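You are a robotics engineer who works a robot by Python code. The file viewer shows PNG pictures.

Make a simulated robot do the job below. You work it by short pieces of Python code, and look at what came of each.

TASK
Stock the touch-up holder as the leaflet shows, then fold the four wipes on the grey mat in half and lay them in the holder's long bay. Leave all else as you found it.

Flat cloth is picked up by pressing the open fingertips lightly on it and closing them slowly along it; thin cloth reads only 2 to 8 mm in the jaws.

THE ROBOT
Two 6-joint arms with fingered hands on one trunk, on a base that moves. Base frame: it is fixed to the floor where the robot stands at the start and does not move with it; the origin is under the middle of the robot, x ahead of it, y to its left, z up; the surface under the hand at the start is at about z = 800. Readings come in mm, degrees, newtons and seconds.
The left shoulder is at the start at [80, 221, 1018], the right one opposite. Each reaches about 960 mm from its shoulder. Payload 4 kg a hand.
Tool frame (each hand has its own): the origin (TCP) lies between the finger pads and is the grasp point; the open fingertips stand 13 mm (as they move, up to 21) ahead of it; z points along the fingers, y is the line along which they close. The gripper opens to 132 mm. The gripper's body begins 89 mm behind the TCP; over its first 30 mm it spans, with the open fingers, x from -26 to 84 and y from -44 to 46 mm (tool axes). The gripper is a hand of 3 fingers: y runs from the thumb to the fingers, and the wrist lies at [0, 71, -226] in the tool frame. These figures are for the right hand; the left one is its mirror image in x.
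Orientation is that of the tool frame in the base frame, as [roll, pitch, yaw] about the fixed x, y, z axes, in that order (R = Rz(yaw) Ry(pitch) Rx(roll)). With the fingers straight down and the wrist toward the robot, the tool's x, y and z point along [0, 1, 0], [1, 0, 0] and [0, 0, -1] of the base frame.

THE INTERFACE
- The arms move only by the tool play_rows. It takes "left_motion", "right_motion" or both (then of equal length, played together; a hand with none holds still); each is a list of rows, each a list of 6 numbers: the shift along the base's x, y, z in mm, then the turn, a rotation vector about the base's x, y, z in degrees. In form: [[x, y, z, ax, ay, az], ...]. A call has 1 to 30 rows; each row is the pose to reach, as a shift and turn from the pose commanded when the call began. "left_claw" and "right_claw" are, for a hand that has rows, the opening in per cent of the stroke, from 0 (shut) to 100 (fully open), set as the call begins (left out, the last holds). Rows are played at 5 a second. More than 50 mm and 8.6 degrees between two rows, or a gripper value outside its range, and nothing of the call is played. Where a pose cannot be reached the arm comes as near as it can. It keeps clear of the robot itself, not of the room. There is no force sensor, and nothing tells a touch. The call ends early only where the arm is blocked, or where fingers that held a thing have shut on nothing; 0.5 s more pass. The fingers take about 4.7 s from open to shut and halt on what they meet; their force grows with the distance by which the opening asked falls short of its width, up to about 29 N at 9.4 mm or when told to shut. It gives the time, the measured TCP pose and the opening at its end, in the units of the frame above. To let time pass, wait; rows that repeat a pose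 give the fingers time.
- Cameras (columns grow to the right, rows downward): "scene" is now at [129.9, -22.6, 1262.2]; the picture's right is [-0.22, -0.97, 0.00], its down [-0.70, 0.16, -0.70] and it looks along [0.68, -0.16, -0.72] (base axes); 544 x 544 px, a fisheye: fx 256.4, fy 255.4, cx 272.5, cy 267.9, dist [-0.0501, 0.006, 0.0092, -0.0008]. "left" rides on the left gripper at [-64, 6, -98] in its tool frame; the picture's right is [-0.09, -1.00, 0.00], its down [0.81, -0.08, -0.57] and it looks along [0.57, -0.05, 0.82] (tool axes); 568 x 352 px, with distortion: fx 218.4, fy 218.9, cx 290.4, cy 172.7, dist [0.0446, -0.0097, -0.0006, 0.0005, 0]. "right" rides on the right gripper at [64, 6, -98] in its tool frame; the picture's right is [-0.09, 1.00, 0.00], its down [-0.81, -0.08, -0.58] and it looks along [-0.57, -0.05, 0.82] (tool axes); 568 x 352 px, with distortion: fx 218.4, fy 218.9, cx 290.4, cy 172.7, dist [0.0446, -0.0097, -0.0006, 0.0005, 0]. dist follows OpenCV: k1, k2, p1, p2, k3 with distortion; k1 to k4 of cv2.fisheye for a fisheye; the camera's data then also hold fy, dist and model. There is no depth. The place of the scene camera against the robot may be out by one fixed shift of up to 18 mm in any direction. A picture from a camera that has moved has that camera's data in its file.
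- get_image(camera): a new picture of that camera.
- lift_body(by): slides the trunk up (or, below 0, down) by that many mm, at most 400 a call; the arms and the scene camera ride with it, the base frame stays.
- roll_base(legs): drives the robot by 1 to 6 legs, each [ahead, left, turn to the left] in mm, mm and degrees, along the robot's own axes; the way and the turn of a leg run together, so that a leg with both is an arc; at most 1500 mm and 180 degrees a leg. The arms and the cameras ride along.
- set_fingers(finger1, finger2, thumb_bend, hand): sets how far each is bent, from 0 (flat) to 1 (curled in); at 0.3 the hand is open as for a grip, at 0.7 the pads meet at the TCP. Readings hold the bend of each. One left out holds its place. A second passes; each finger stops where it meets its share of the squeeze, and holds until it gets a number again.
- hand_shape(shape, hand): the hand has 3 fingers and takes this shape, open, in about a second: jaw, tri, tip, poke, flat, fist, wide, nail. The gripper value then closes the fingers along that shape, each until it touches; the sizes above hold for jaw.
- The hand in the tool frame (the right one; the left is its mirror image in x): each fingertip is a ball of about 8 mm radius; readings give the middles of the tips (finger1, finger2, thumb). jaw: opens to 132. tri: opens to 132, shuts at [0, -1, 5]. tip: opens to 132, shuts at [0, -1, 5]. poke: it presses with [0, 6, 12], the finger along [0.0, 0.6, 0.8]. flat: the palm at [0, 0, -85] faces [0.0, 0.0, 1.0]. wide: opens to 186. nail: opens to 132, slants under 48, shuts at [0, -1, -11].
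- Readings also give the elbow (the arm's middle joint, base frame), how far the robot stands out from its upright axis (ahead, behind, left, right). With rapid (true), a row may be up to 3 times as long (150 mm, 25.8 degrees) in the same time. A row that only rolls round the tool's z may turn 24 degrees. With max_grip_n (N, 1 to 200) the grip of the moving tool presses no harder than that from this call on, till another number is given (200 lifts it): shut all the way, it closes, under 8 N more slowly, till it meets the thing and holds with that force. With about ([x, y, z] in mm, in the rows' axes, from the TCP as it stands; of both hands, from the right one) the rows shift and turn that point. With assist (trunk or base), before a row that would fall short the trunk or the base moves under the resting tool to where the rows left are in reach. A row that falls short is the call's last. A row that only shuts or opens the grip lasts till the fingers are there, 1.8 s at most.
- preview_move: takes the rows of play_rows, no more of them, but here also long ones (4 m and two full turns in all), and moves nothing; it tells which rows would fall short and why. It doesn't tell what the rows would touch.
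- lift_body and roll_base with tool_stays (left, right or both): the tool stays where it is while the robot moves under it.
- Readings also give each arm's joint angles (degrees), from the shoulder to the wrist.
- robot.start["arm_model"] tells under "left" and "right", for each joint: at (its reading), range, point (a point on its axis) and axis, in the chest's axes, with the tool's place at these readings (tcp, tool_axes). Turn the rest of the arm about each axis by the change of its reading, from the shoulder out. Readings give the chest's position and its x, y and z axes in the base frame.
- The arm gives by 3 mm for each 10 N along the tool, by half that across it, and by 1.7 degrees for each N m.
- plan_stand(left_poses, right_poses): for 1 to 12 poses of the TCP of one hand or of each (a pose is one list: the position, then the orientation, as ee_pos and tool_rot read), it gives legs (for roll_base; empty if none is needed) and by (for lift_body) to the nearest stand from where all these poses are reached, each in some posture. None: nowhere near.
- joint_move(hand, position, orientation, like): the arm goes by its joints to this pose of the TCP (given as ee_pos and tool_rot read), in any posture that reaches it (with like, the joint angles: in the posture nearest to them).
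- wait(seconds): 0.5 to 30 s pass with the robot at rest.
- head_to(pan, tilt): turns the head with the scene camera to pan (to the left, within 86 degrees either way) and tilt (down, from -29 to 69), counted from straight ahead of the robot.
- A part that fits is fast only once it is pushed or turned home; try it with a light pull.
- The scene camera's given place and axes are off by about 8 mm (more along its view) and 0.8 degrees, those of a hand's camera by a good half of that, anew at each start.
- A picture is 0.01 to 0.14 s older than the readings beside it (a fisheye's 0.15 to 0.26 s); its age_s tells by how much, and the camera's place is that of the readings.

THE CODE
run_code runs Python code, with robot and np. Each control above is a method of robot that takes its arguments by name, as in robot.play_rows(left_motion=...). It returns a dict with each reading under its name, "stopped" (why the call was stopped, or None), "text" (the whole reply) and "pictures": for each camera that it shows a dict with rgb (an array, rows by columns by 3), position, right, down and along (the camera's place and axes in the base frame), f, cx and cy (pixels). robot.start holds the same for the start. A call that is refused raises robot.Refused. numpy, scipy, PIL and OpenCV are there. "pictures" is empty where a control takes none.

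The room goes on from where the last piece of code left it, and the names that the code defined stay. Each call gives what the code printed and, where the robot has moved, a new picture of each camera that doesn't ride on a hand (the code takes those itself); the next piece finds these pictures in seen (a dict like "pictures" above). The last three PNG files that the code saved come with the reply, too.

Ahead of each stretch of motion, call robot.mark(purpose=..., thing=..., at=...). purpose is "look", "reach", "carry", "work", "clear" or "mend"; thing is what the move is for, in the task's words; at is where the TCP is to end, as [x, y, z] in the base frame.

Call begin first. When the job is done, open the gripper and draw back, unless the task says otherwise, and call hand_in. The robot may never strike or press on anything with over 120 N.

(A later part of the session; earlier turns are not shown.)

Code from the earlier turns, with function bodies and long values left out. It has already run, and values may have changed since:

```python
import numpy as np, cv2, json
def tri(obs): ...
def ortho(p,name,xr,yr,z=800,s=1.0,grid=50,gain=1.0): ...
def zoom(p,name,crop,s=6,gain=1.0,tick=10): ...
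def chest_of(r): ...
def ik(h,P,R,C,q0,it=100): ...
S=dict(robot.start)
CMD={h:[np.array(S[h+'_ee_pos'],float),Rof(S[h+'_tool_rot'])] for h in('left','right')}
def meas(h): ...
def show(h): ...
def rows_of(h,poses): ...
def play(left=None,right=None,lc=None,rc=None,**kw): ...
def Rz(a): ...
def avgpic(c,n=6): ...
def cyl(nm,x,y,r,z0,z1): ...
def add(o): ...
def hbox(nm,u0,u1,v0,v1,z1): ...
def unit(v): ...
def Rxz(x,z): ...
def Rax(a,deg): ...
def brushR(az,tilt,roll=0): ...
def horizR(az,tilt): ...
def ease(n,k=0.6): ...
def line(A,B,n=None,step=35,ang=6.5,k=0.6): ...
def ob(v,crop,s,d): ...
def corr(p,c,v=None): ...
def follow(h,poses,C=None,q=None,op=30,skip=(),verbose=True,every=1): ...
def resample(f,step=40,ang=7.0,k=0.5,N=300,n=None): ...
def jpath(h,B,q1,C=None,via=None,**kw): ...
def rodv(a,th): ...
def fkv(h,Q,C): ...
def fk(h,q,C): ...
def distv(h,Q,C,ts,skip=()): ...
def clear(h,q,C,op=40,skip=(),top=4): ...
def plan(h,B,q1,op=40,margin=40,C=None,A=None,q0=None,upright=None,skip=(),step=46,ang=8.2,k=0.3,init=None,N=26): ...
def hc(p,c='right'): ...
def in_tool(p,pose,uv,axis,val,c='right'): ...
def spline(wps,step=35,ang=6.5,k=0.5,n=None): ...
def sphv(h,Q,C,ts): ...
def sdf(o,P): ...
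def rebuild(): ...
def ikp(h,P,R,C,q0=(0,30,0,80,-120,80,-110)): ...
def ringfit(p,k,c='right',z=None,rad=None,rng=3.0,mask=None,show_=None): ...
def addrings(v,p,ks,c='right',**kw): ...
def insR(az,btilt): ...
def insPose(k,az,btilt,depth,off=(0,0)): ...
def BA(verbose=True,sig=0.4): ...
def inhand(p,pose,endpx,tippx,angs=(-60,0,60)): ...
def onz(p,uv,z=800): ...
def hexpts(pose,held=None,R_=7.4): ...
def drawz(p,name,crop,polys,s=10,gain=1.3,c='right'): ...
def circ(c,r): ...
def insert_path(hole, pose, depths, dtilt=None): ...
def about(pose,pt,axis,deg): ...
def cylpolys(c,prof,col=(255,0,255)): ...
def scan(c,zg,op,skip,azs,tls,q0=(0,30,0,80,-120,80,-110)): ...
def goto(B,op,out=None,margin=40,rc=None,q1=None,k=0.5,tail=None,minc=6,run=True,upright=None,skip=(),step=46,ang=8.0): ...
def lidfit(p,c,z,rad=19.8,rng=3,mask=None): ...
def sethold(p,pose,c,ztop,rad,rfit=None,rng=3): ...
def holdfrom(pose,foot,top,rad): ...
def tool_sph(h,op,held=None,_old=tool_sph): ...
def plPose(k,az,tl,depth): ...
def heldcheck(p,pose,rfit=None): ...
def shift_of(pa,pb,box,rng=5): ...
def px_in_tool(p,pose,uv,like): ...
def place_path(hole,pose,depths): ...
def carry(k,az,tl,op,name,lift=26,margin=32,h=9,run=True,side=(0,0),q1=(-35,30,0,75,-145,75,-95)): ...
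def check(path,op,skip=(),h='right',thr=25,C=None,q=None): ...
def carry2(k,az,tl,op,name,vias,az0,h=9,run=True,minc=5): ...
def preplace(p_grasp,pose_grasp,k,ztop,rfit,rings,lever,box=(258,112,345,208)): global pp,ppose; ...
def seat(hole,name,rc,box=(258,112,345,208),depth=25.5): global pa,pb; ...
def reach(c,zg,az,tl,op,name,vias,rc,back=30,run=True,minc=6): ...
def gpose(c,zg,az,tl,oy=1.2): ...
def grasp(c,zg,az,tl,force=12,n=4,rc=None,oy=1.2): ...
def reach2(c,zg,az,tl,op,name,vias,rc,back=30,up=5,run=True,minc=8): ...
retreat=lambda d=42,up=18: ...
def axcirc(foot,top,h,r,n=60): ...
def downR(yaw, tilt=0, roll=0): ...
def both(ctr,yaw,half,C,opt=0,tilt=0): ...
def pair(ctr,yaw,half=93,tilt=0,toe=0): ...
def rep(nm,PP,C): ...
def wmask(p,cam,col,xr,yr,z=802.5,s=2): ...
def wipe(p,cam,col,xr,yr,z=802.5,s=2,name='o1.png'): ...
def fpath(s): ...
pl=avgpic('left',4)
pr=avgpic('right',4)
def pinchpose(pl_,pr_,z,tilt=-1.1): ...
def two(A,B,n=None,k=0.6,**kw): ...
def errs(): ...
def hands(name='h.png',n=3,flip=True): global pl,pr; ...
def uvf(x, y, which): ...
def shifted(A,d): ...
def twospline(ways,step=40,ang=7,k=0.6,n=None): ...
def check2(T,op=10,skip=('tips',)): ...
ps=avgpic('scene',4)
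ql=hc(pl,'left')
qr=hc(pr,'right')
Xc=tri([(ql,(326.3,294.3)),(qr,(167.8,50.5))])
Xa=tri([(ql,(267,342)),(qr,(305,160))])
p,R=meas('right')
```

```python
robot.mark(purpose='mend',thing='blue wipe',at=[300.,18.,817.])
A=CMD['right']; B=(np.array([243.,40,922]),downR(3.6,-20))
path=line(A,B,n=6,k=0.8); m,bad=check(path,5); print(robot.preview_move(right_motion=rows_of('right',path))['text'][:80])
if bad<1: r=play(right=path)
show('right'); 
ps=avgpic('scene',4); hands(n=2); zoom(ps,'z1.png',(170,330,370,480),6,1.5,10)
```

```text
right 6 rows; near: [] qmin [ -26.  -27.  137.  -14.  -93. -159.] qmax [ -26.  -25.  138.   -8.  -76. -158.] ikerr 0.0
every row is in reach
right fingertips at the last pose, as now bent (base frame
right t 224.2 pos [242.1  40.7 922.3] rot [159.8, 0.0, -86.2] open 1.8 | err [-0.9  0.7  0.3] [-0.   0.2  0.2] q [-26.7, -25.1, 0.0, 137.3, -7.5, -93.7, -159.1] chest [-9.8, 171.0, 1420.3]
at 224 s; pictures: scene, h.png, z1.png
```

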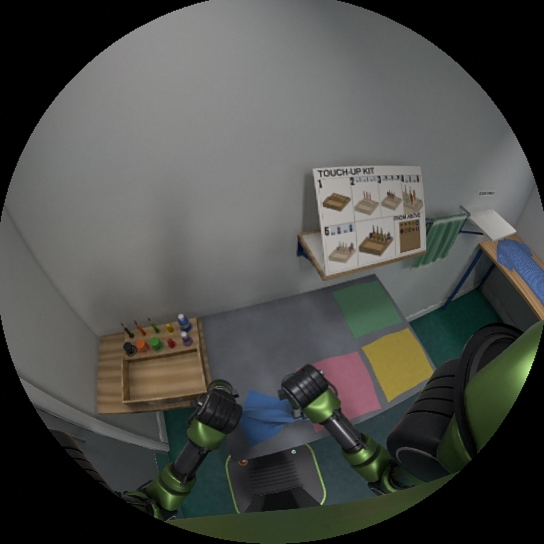

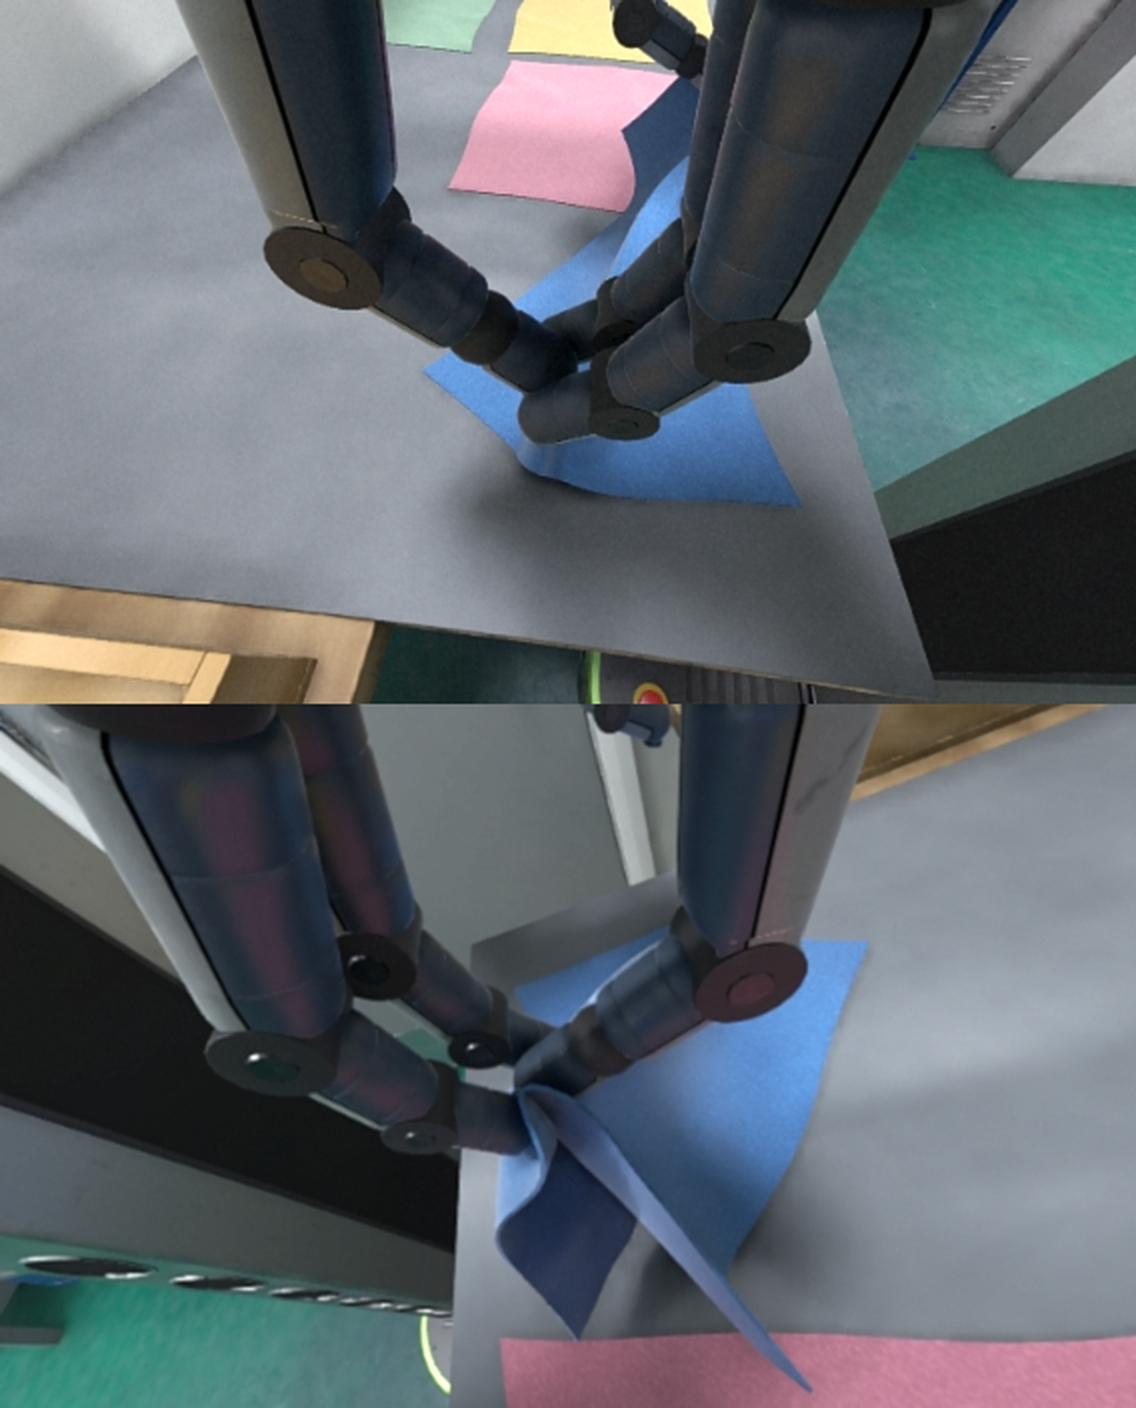

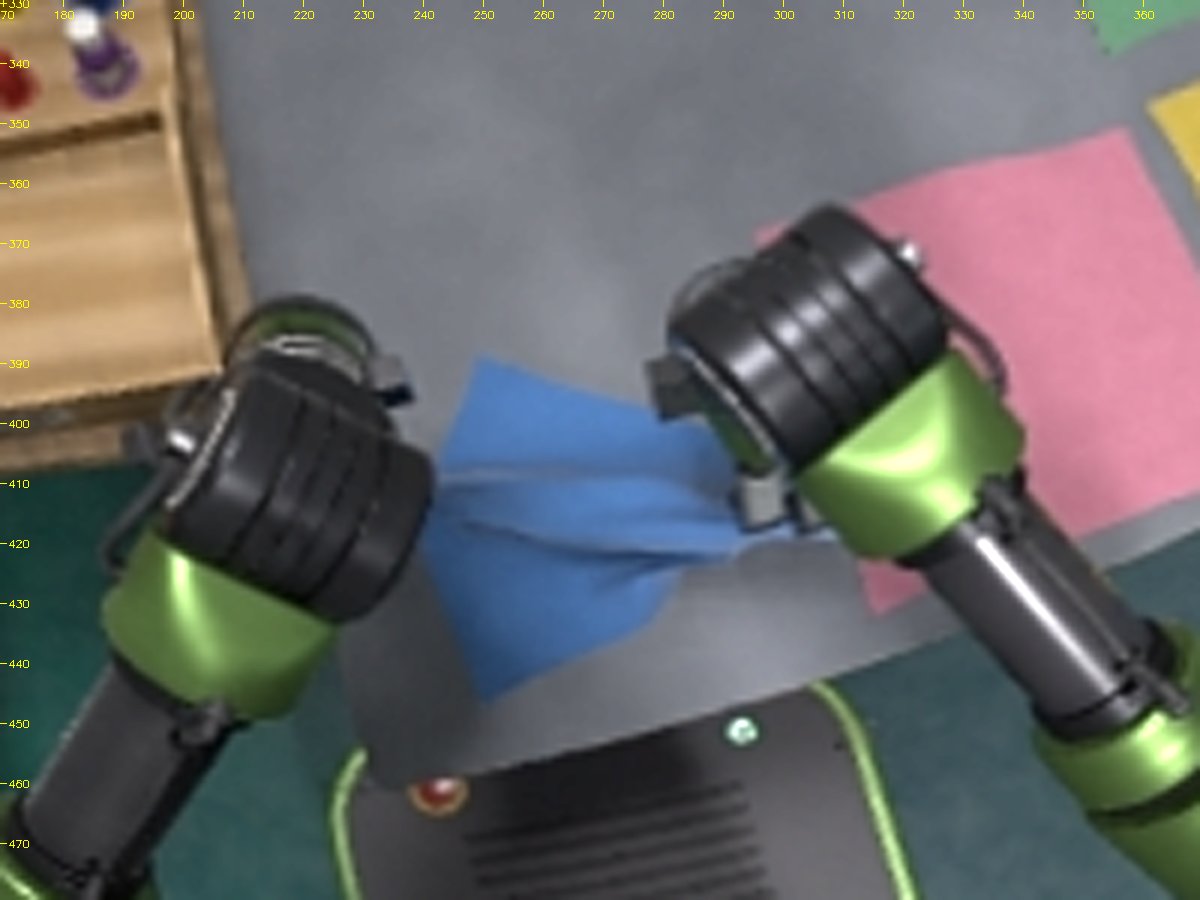

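```python
hands(name='h.png',n=4); ps=avgpic('scene',4)
ql=hc(pl,'left'); qr=hc(pr,'right')
ortho(ql,'o1.png',(130,450),(-20,290),z=802.3,s=2.5,grid=25,gain=1.3); ortho(hc(ps,'scene'),'o2.png',(130,450),(-20,290),z=802.3,s=2.5,grid=25,gain=1.5)
for z in (850,830,815,805): print(z,onz(qr,uvf(579,1339,'right'),z))
print(tri([(ql,uvf(621,130,'left')),(qr,uvf(811,1390,'right'))]))
```

```text
850 [[227.9 -15.2 850. ]]
830 [[221.6 -14.4 830. ]]
815 [[217.  -13.8 815. ]]
805 [[213.8 -13.4 805. ]]
(array([291.6, -28.3, 856.8]), [[0.5, 0.1], [1.6, 0.1]])
at 224 s; pictures: h.png, o1.png, o2.png
```

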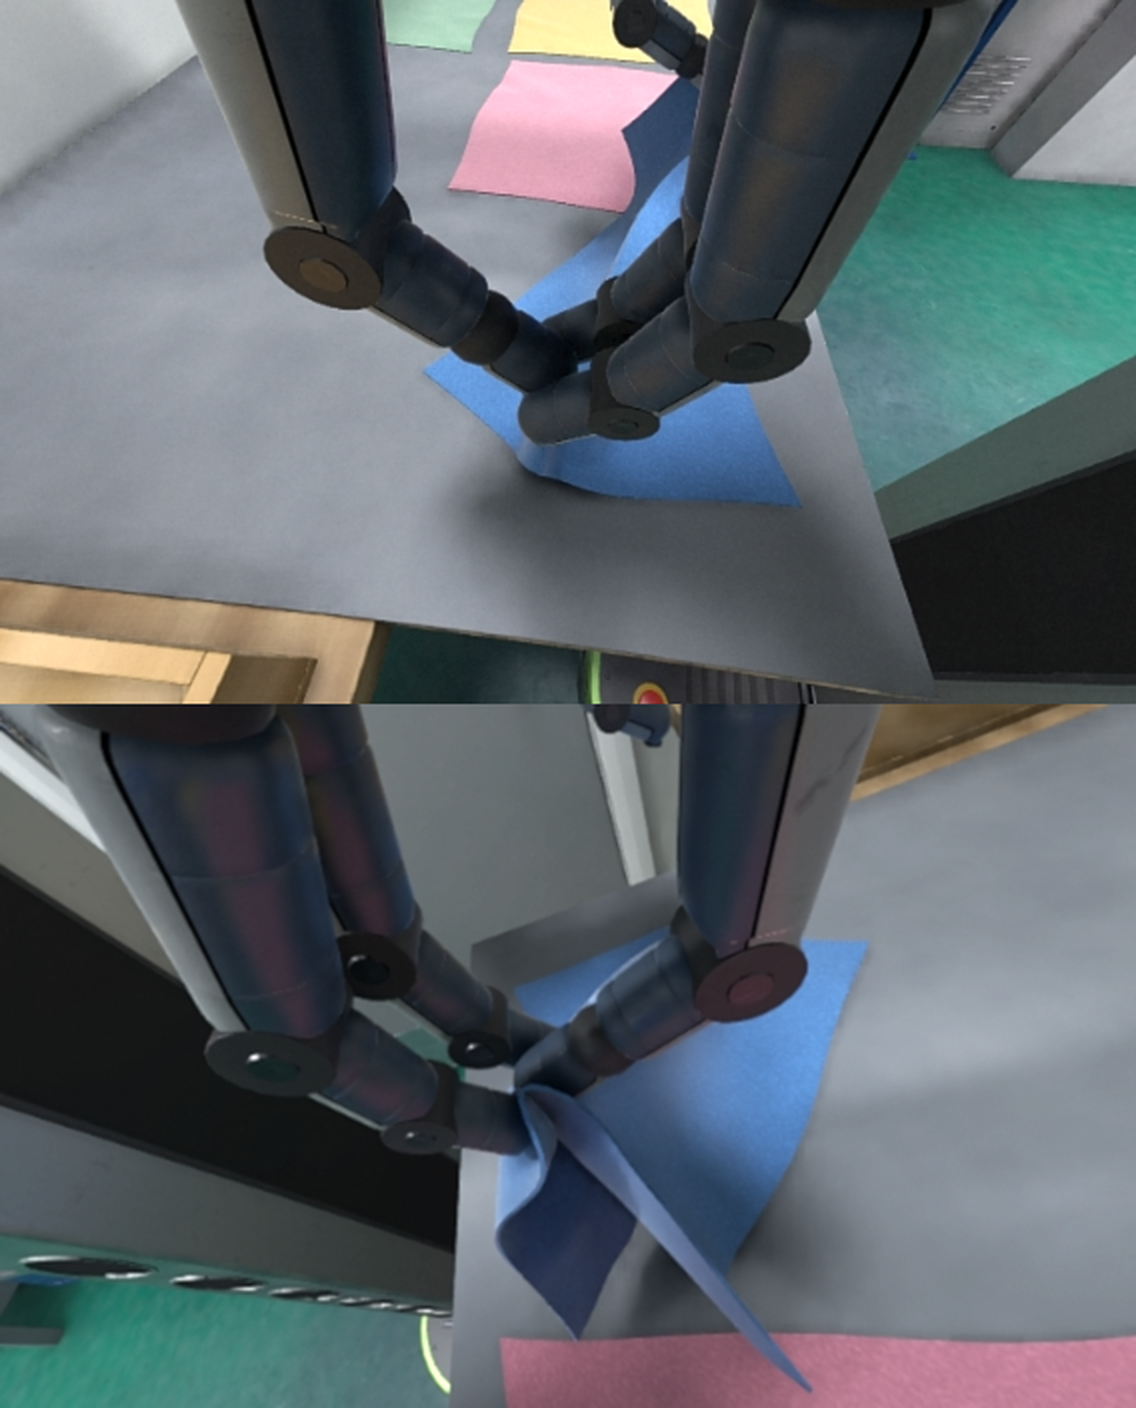

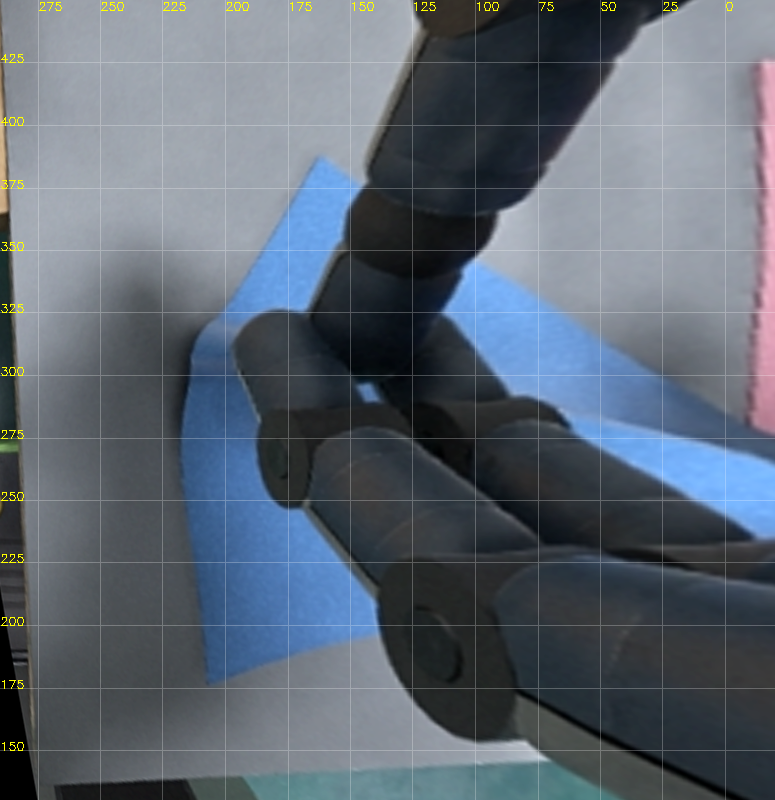

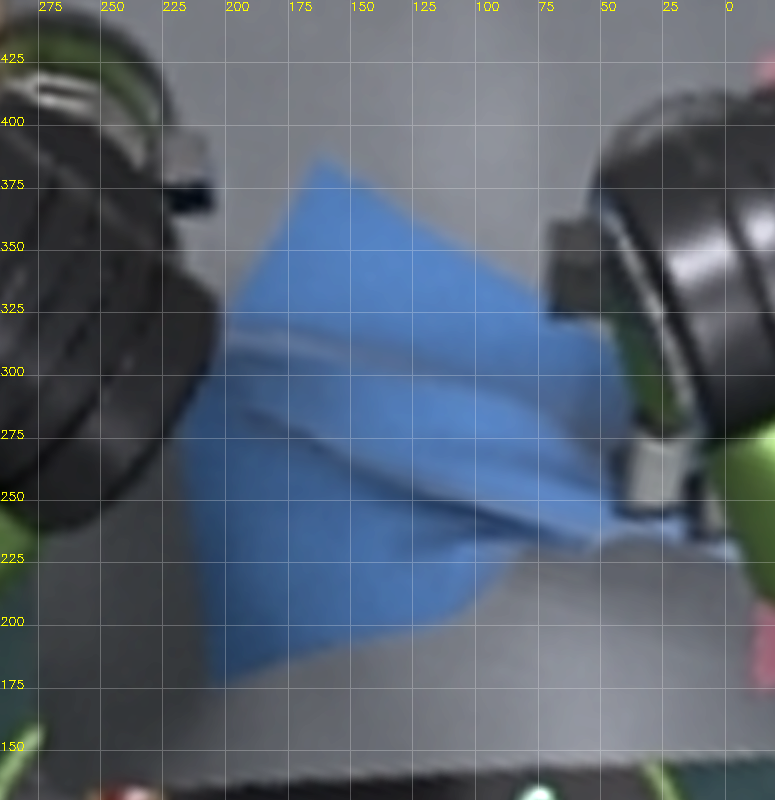

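```python
def selfd(qL,qR,C,opL=30,opR=30):
    a=sphv('left',np.array([qL],float),C,tool_sph('left',opL)); b=sphv('right',np.array([qR],float),C,tool_sph('right',opR))
    D=np.linalg.norm(a[0][0][:,None]-b[0][0][None],axis=2)-a[1][:,None]-b[1][None]; i,j=np.unravel_index(D.argmin(),D.shape); return round(D.min()),a[2][i],b[2][j]
def check2(T,op=10,skip=('tips',),verbose=True):
    C=chest_of(S); n=len(list(T.values())[0]); T=dict(T)
    m=[check(T[h],op,skip,h=h) for h in T]
    q={h:np.array(S[h+'_joint angles'],float) for h in('left','right')}; sd=[]
    for i in range(n):
        for h in T: q[h],_=ik(h,*T[h][i],C,q[h])
        sd.append(selfd(q['left'],q['right'],C,op,op))
    print('self',min(sd))
    pv=robot.preview_move(**{h+'_motion':rows_of(h,T[h][:30]) for h in T})['text']; ok=pv.count('every row')>=1 and 'short' not in pv; print(pv[:400] if not ok else 'preview ok'); return ok and max(x[1] for x in m)<1.5 and min(sd)[0]>8
robot.mark(purpose='mend',thing='blue wipe',at=[345.,152.,813.])
A=CMD['left']; B=(np.array([345.,152,813.0]),downR(-28,0))
path=spline([A,(np.array([335.,172,875]),downR(-20,0)),(np.array([345.,153,832]),downR(-28,0)),B],step=30,ang=7,k=0.9)
if check2({'left':path},op=22): r=play(left=path,lc=16)
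show('left'); print(S['left_fingertips']); hands()
```

```text
left 9 rows; near: [] qmin [ -45.  -20.  108.  -28.  -84. -161.] qmax [ -44.  -13.  132.  -12.  -57. -137.] ikerr 0.0
self (35, 'wrist', 'lug')
preview ok
left t 226.4 pos [345.3 152.  814.8] rot [180.0, 0.2, -118.2] open 22.3 | err [0.3 0.  1.8] [ 0.2 -0.1 -0.2] q [-44.0, -13.1, 0.0, 108.5, -12.5, -57.1, -160.7] chest [-9.8, 170.9, 1420.4]
[[-11.3, 18.8, 5.2], [11.6, 18.7, 5.7], [-0.5, -20.5, 4.0]]
at 226 s; pictures: scene, h.png
```

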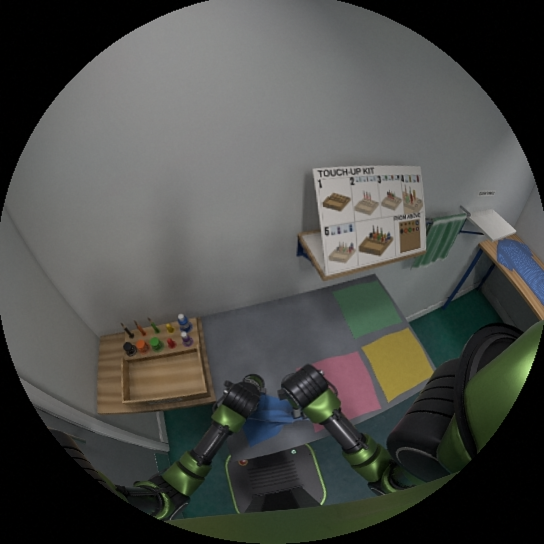

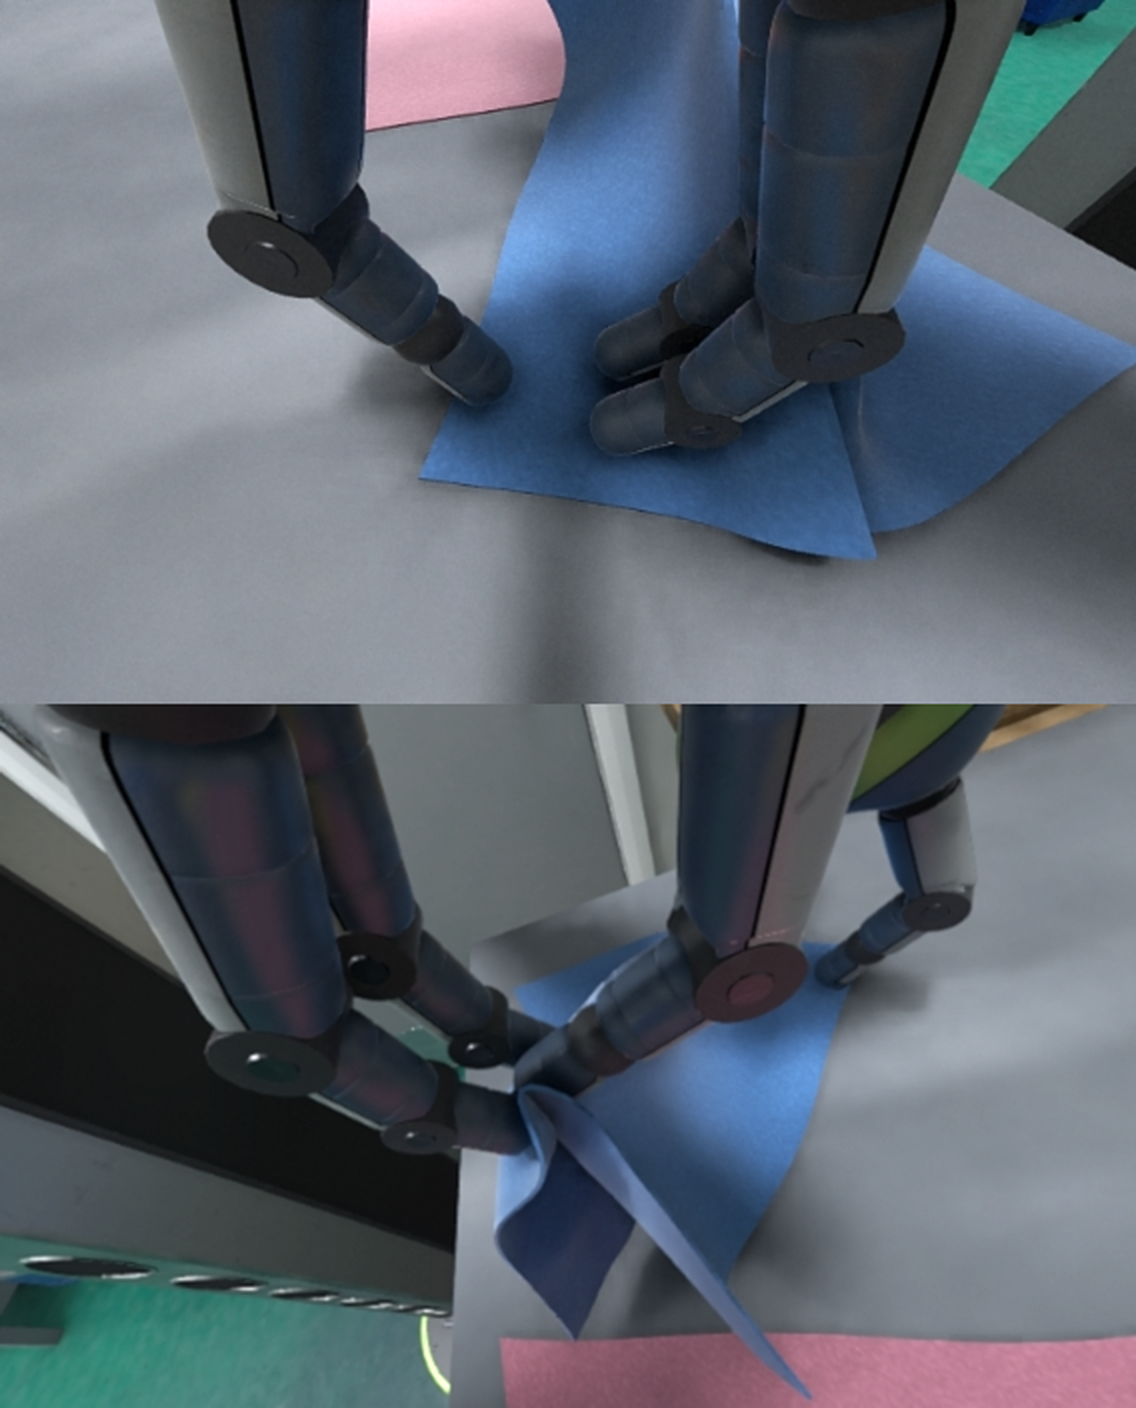

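```python
robot.mark(purpose='mend',thing='blue wipe',at=[452.,236.,813.])
A={h:CMD[h] for h in('left','right')}
B={'left':(np.array([455.,236,813.2]),downR(3,0)),'right':(np.array([425.,76,912]),downR(3,6))}
T=two(A,B,n=12,k=0.7)
print([round(np.linalg.norm(a[0]-[0,0,11]-b[0])) for a,b in zip(T['left'],T['right'])])
if check2(T,op=22): r=play(left=T['left'],right=T['right'])
show('left'); show('right'); hands(); ps=avgpic('scene',4); ortho(hc(ps,'scene'),'o2.png',(130,580),(-60,330),z=802.3,s=2,grid=50,gain=1.5)
```

```text
[193, 192, 191, 190, 190, 190, 191, 192, 193, 194, 196, 196]
left 12 rows; near: [] qmin [ -43.  -13.  100.  -21.  -61. -160.] qmax [ -27.   -5.  108.  -13.  -57. -146.] ikerr 0.0
right 12 rows; near: [] qmin [ -26.  -25.  123.  -17.  -93. -160.] qmax [ -25.  -12.  137.   -8.  -67. -158.] ikerr 0.0
self (37, 'wrist', 'lug')
preview ok
left t 229.4 pos [455. 236. 814.] rot [180.0, 0.2, -87.2] open 20.9 | err [0.  0.  0.8] [ 0.2  0.  -0.2] q [-26.7, -4.7, 0.0, 100.5, -21.5, -61.5, -145.7] chest [-8.8, 170.9, 1420.3]
right t 229.4 pos [423.8  76.  912.2] rot [-174.0, -0.1, -86.8] open 1.8 | err [-1.2  0.   0.2] [-0.1 -0.   0.2] q [-25.4, -12.9, 0.0, 123.2, -17.0, -67.3, -157.8] chest [-8.8, 170.9, 1420.3]
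at 230 s; pictures: scene, h.png, o2.png
```

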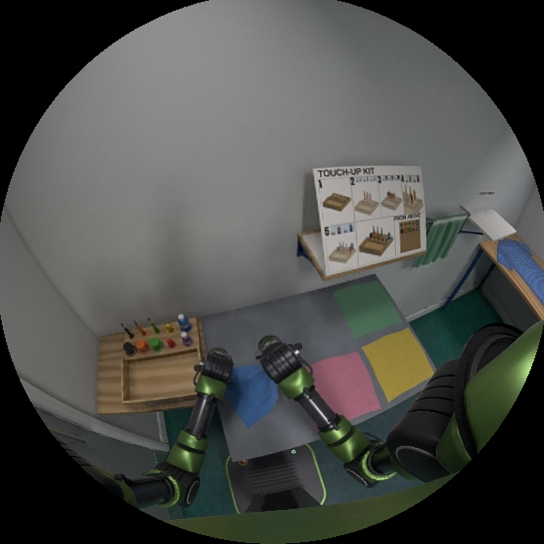

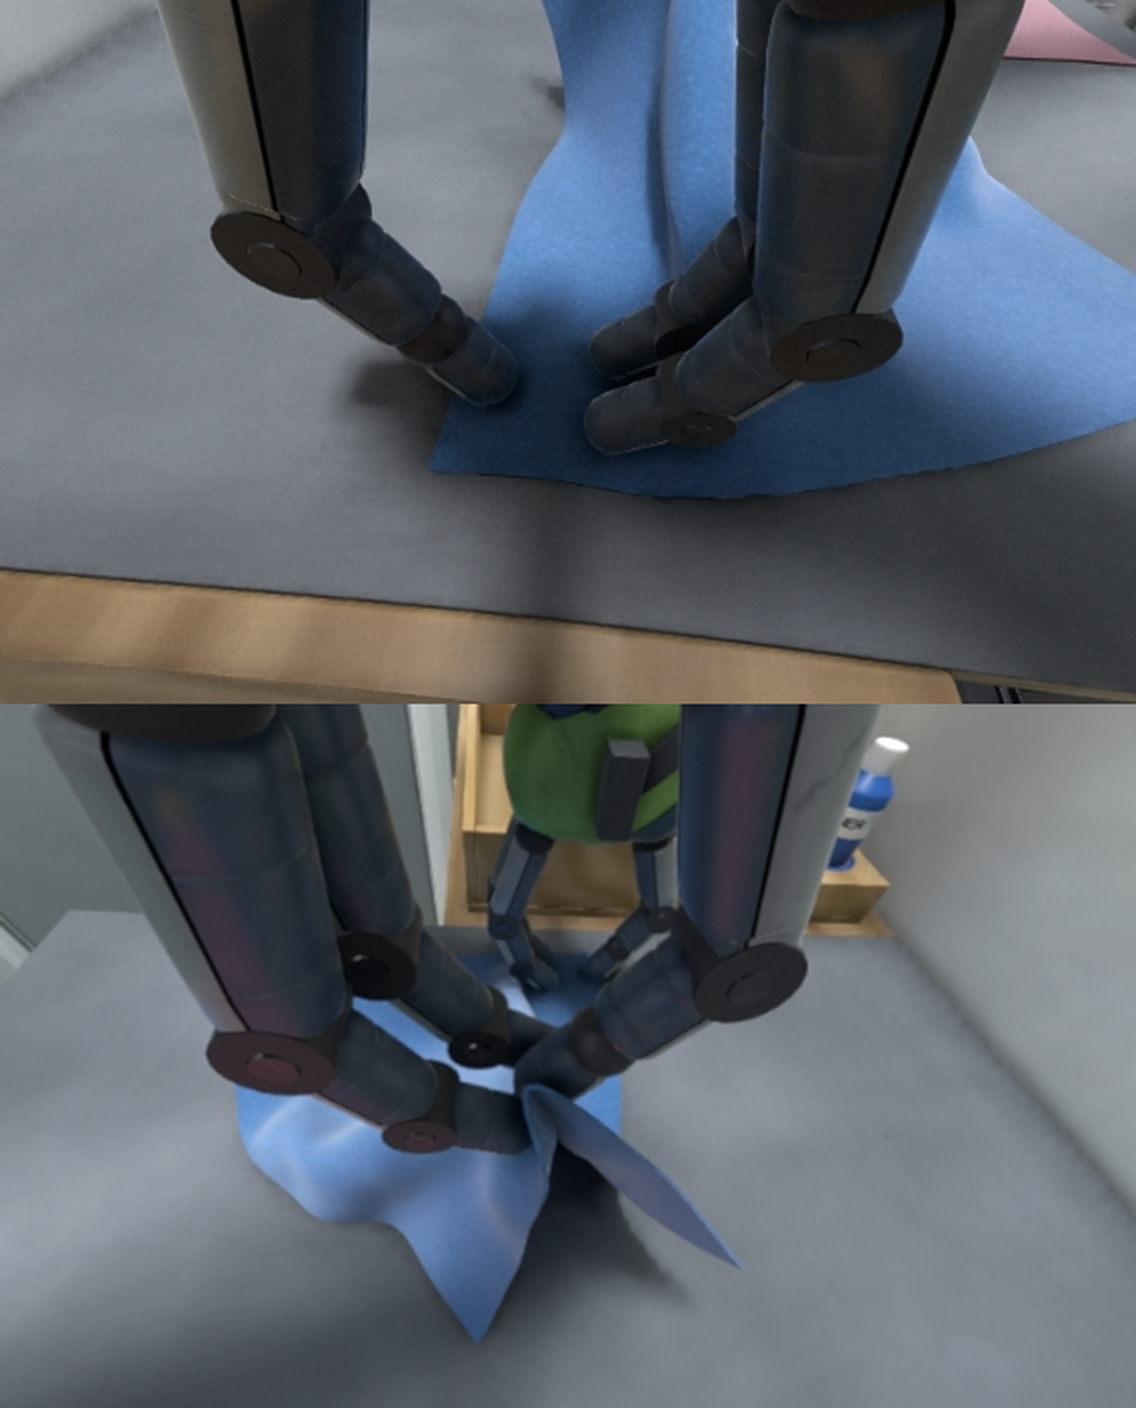

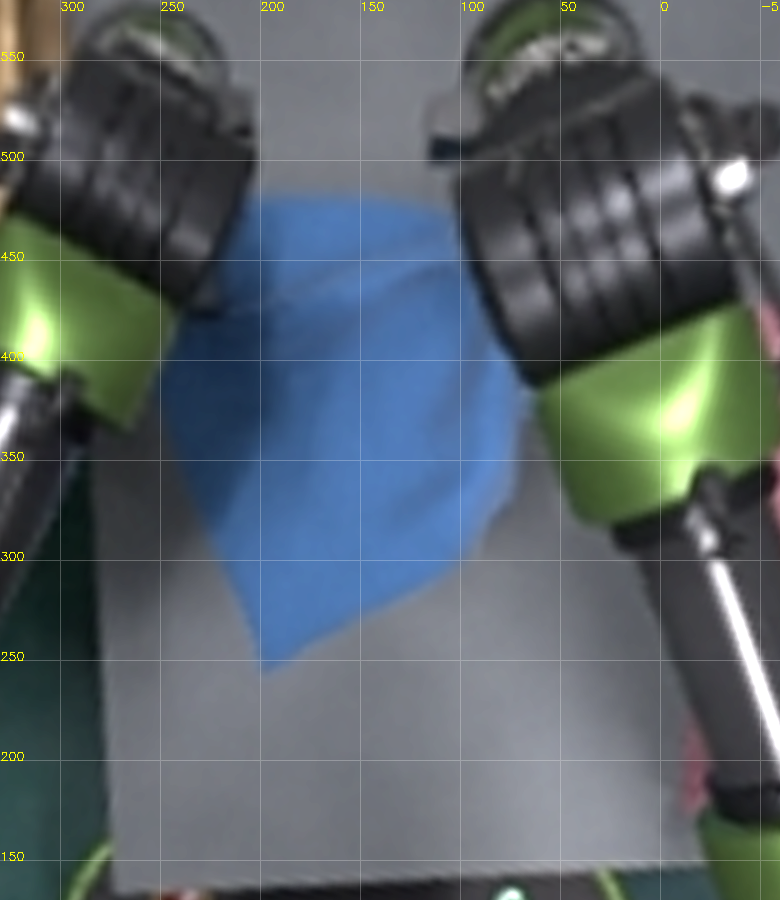

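```python
robot.mark(purpose='mend',thing='blue wipe',at=[384.,50.,819.])
A=CMD['right']
path=spline([A,(np.array([424.,68,870]),downR(3,8)),(np.array([403.,56,838]),downR(3,4)),(np.array([384.,50,820]),downR(3,0))],step=22,k=0.7)
if check2({'right':path},op=22):
    r=play(right=path); show('right')
    r=play(right=[path[-1]],rc=17); show('right')
hands(); ps=avgpic('scene',4); ortho(hc(pr,'right'),'o2.png',(200,580),(-60,330),z=802.3,s=2,grid=50,gain=1.3)
```

```text
right 8 rows; near: [] qmin [ -25.  -18.  113.  -18.  -65. -158.] qmax [ -22.  -13.  122.  -14.  -56. -156.] ikerr 0.1
self (51, 'wrist', 'lug')
preview ok
right t 231.9 pos [382.9  50.2 820. ] rot [-179.8, 0.2, -86.8] open 1.8 | err [-1.1  0.2  0. ] [ 0.2 -0.2  0.2] q [-21.9, -18.5, 0.0, 113.7, -13.9, -57.1, -158.0] chest [-9.5, 170.9, 1420.4]
right t 233.3 pos [382.8  50.  819.9] rot [-179.8, 0.1, -86.8] open 23.8 | err [-1.2  0.  -0.1] [ 0.1 -0.2  0.2] q [-21.9, -18.5, 0.0, 113.7, -14.0, -57.1, -158.0] chest [-9.6, 170.8, 1420.3]
at 234 s; pictures: scene, h.png, o2.png
```

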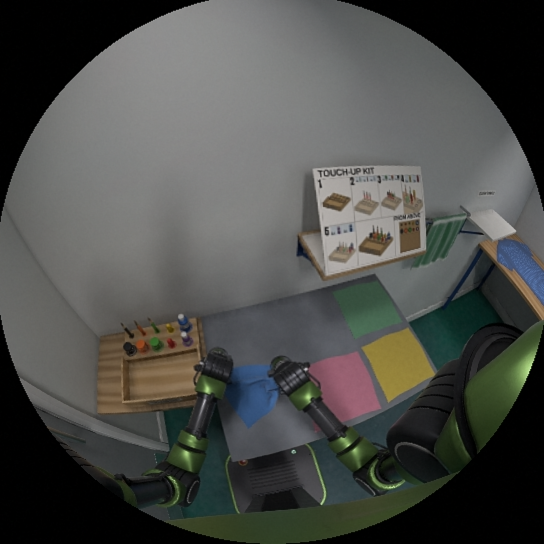

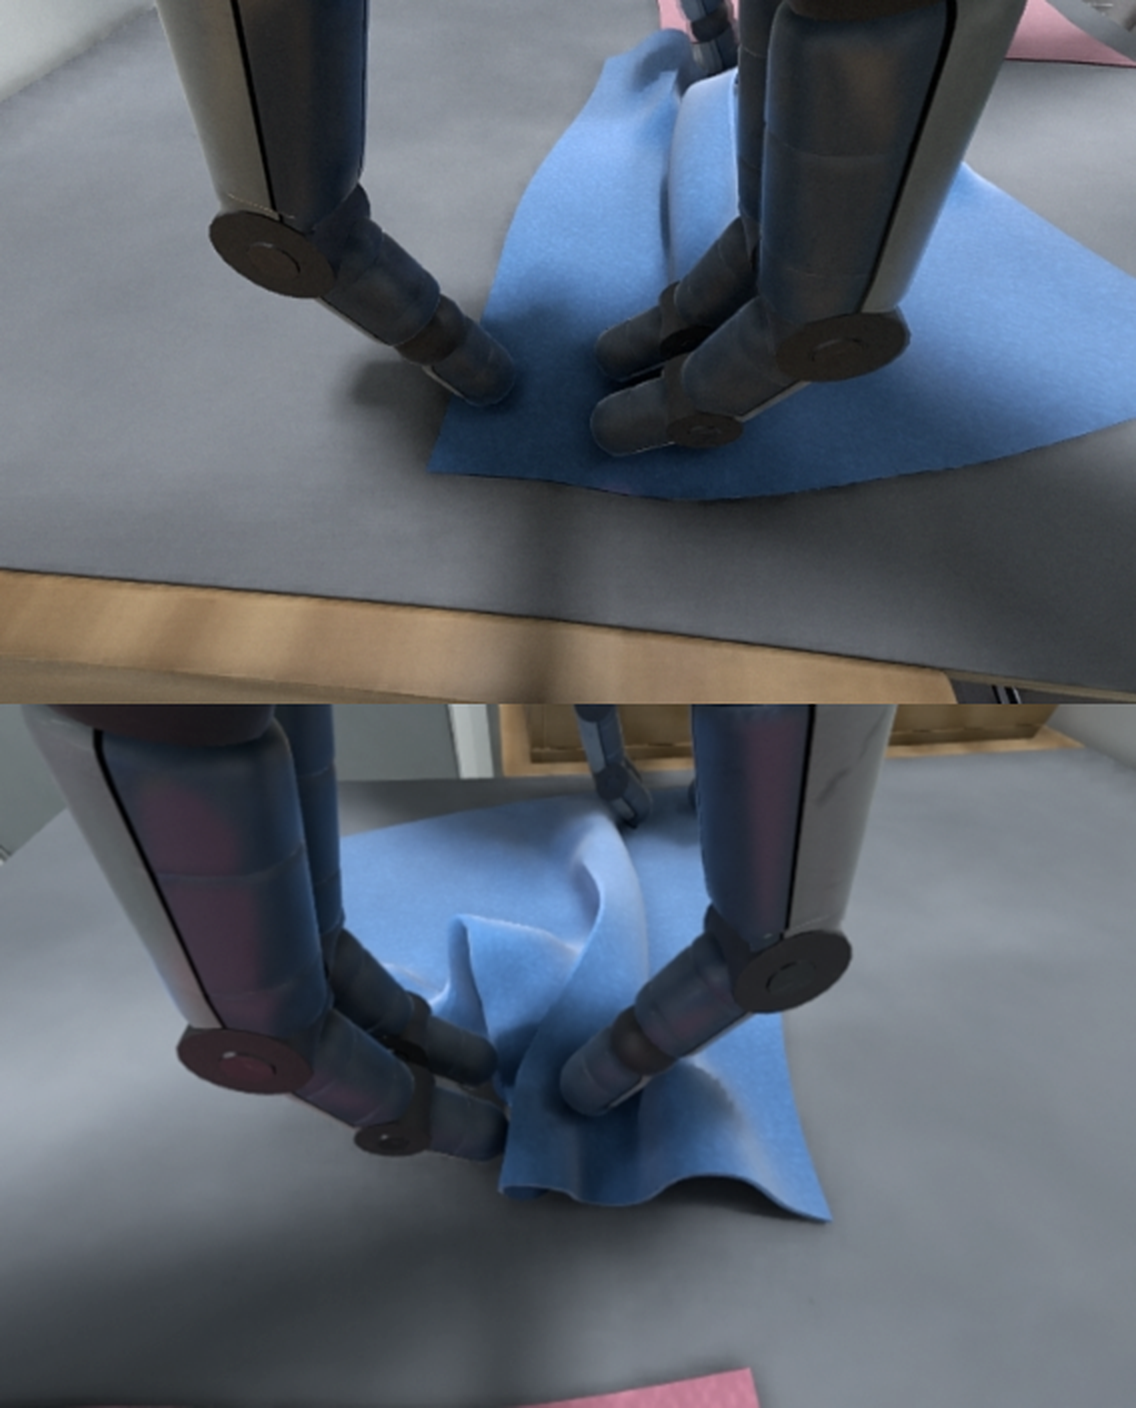

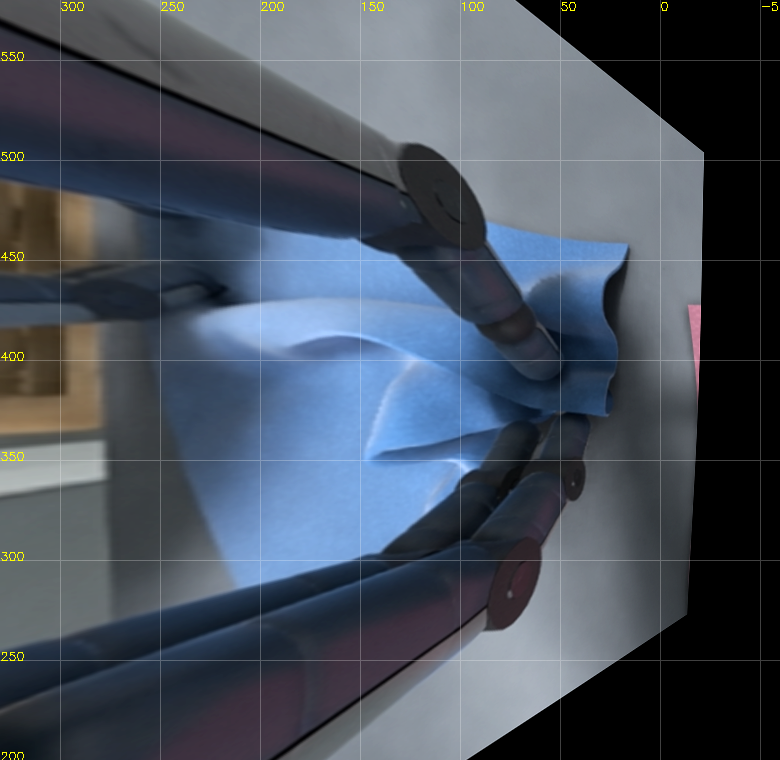

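```python
robot.mark(purpose='mend',thing='blue wipe',at=[441.,44.,813.])
A=CMD['right']; R=downR(-3,0)
path=spline([A,(np.array([388.,50,842]),downR(2,0)),(np.array([420.,46,850]),downR(-1,0)),(np.array([442.,44,833]),R),(np.array([443.,44,812.8]),R)],step=22,k=0.7)
if check2({'right':path},op=22):
    r=play(right=path[:3]); r=play(right=path[3:],rc=6); show('right'); print(S['right_fingertips'])
hands()
```

```text
right 7 rows; near: [] qmin [ -22.  -18.  105.  -16.  -64. -158.] qmax [ -18.   -9.  116.  -14.  -58. -155.] ikerr 0.0
self (57, 'wrist', 'wrist')
preview ok
right t 236.3 pos [442.9  44.6 814.3] rot [180.0, -0.2, -92.7] open 7.2 | err [-0.1  0.6  1.5] [-0.2  0.   0.3] q [-18.4, -9.6, 0.0, 105.2, -15.7, -58.5, -155.6] chest [-9.4, 171.0, 1420.5]
[[11.8, 9.8, 3.8], [-12.0, 10.4, 5.2], [-0.5, -10.3, 4.3]]
at 236 s; pictures: scene, h.png
```

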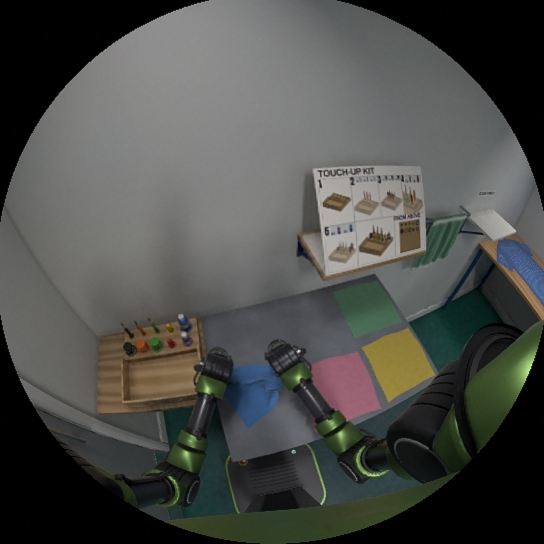

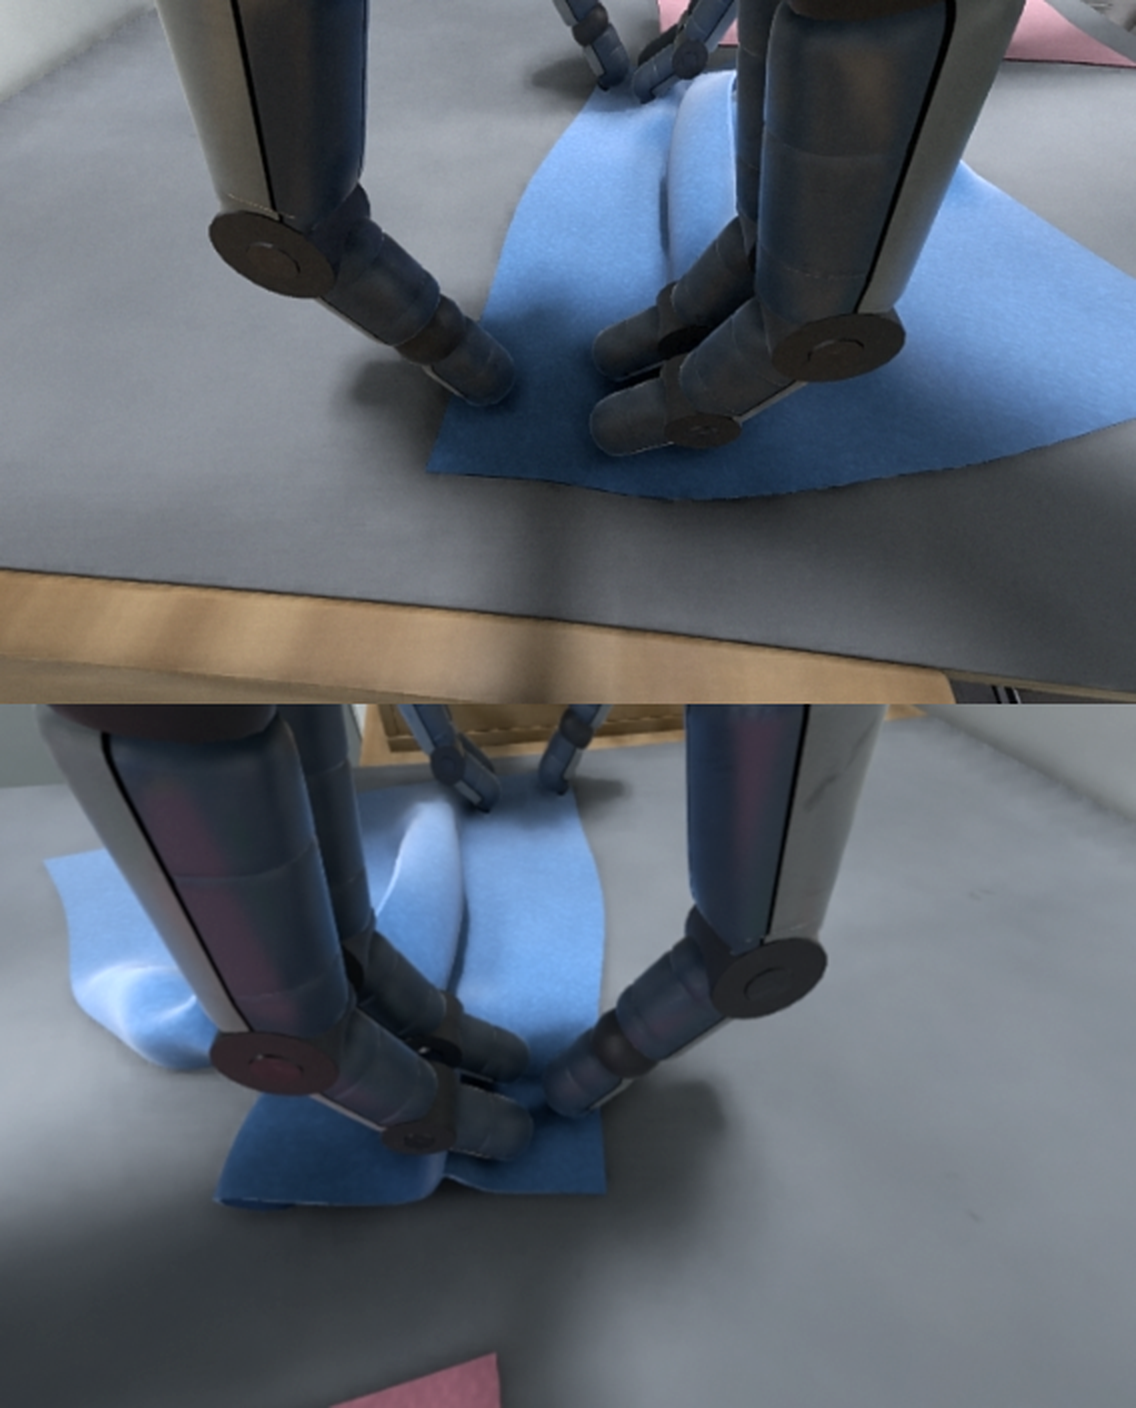

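```python
robot.mark(purpose='mend',thing='blue wipe',at=[667.,35.,813.])
A={h:CMD[h] for h in('left','right')}
B={'left':(np.array([660.,228,812.6]),downR(2,0)),'right':(np.array([666.,35,812.6]),downR(-4,0))}
T=two(A,B,n=12,k=0.7)
if check2(T,op=22): r=play(left=T['left'],right=T['right'])
show('left'); show('right'); hands(); ps=avgpic('scene',4); ortho(hc(ps,'scene'),'o2.png',(300,750),(-60,330),z=802.3,s=2,grid=50,gain=1.5)
```

```text
left 12 rows; near: [(11, 23, 'wall', 'thumb')] qmin [ -26.   -4.   57.  -21.  -61. -153.] qmax [ -17.   28.   99.  -17.  -48. -146.] ikerr 0.0
right 12 rows; near: [] qmin [ -18.   -8.   60.  -15.  -58. -161.] qmax [ -10.   26.  104.  -12.  -48. -156.] ikerr 0.0
self (55, 'wrist', 'wrist')
preview ok
left t 239.4 pos [659.4 228.3 814.6] rot [179.5, -0.2, -88.0] open 22.0 | err [-0.6  0.3  2. ] [-0.2  0.5 -0. ] q [-17.3, 27.3, 0.0, 58.6, -16.3, -49.0, -153.6] chest [-8.5, 170.9, 1420.3]
right t 239.4 pos [664.8  35.3 814.6] rot [179.9, 0.2, -94.1] open 6.5 | err [-1.2  0.3  2. ] [ 0.2  0.1 -0.1] q [-10.0, 25.0, 0.0, 62.1, -11.6, -48.5, -161.5] chest [-8.5, 170.9, 1420.3]
at 240 s; pictures: scene, h.png, o2.png
```

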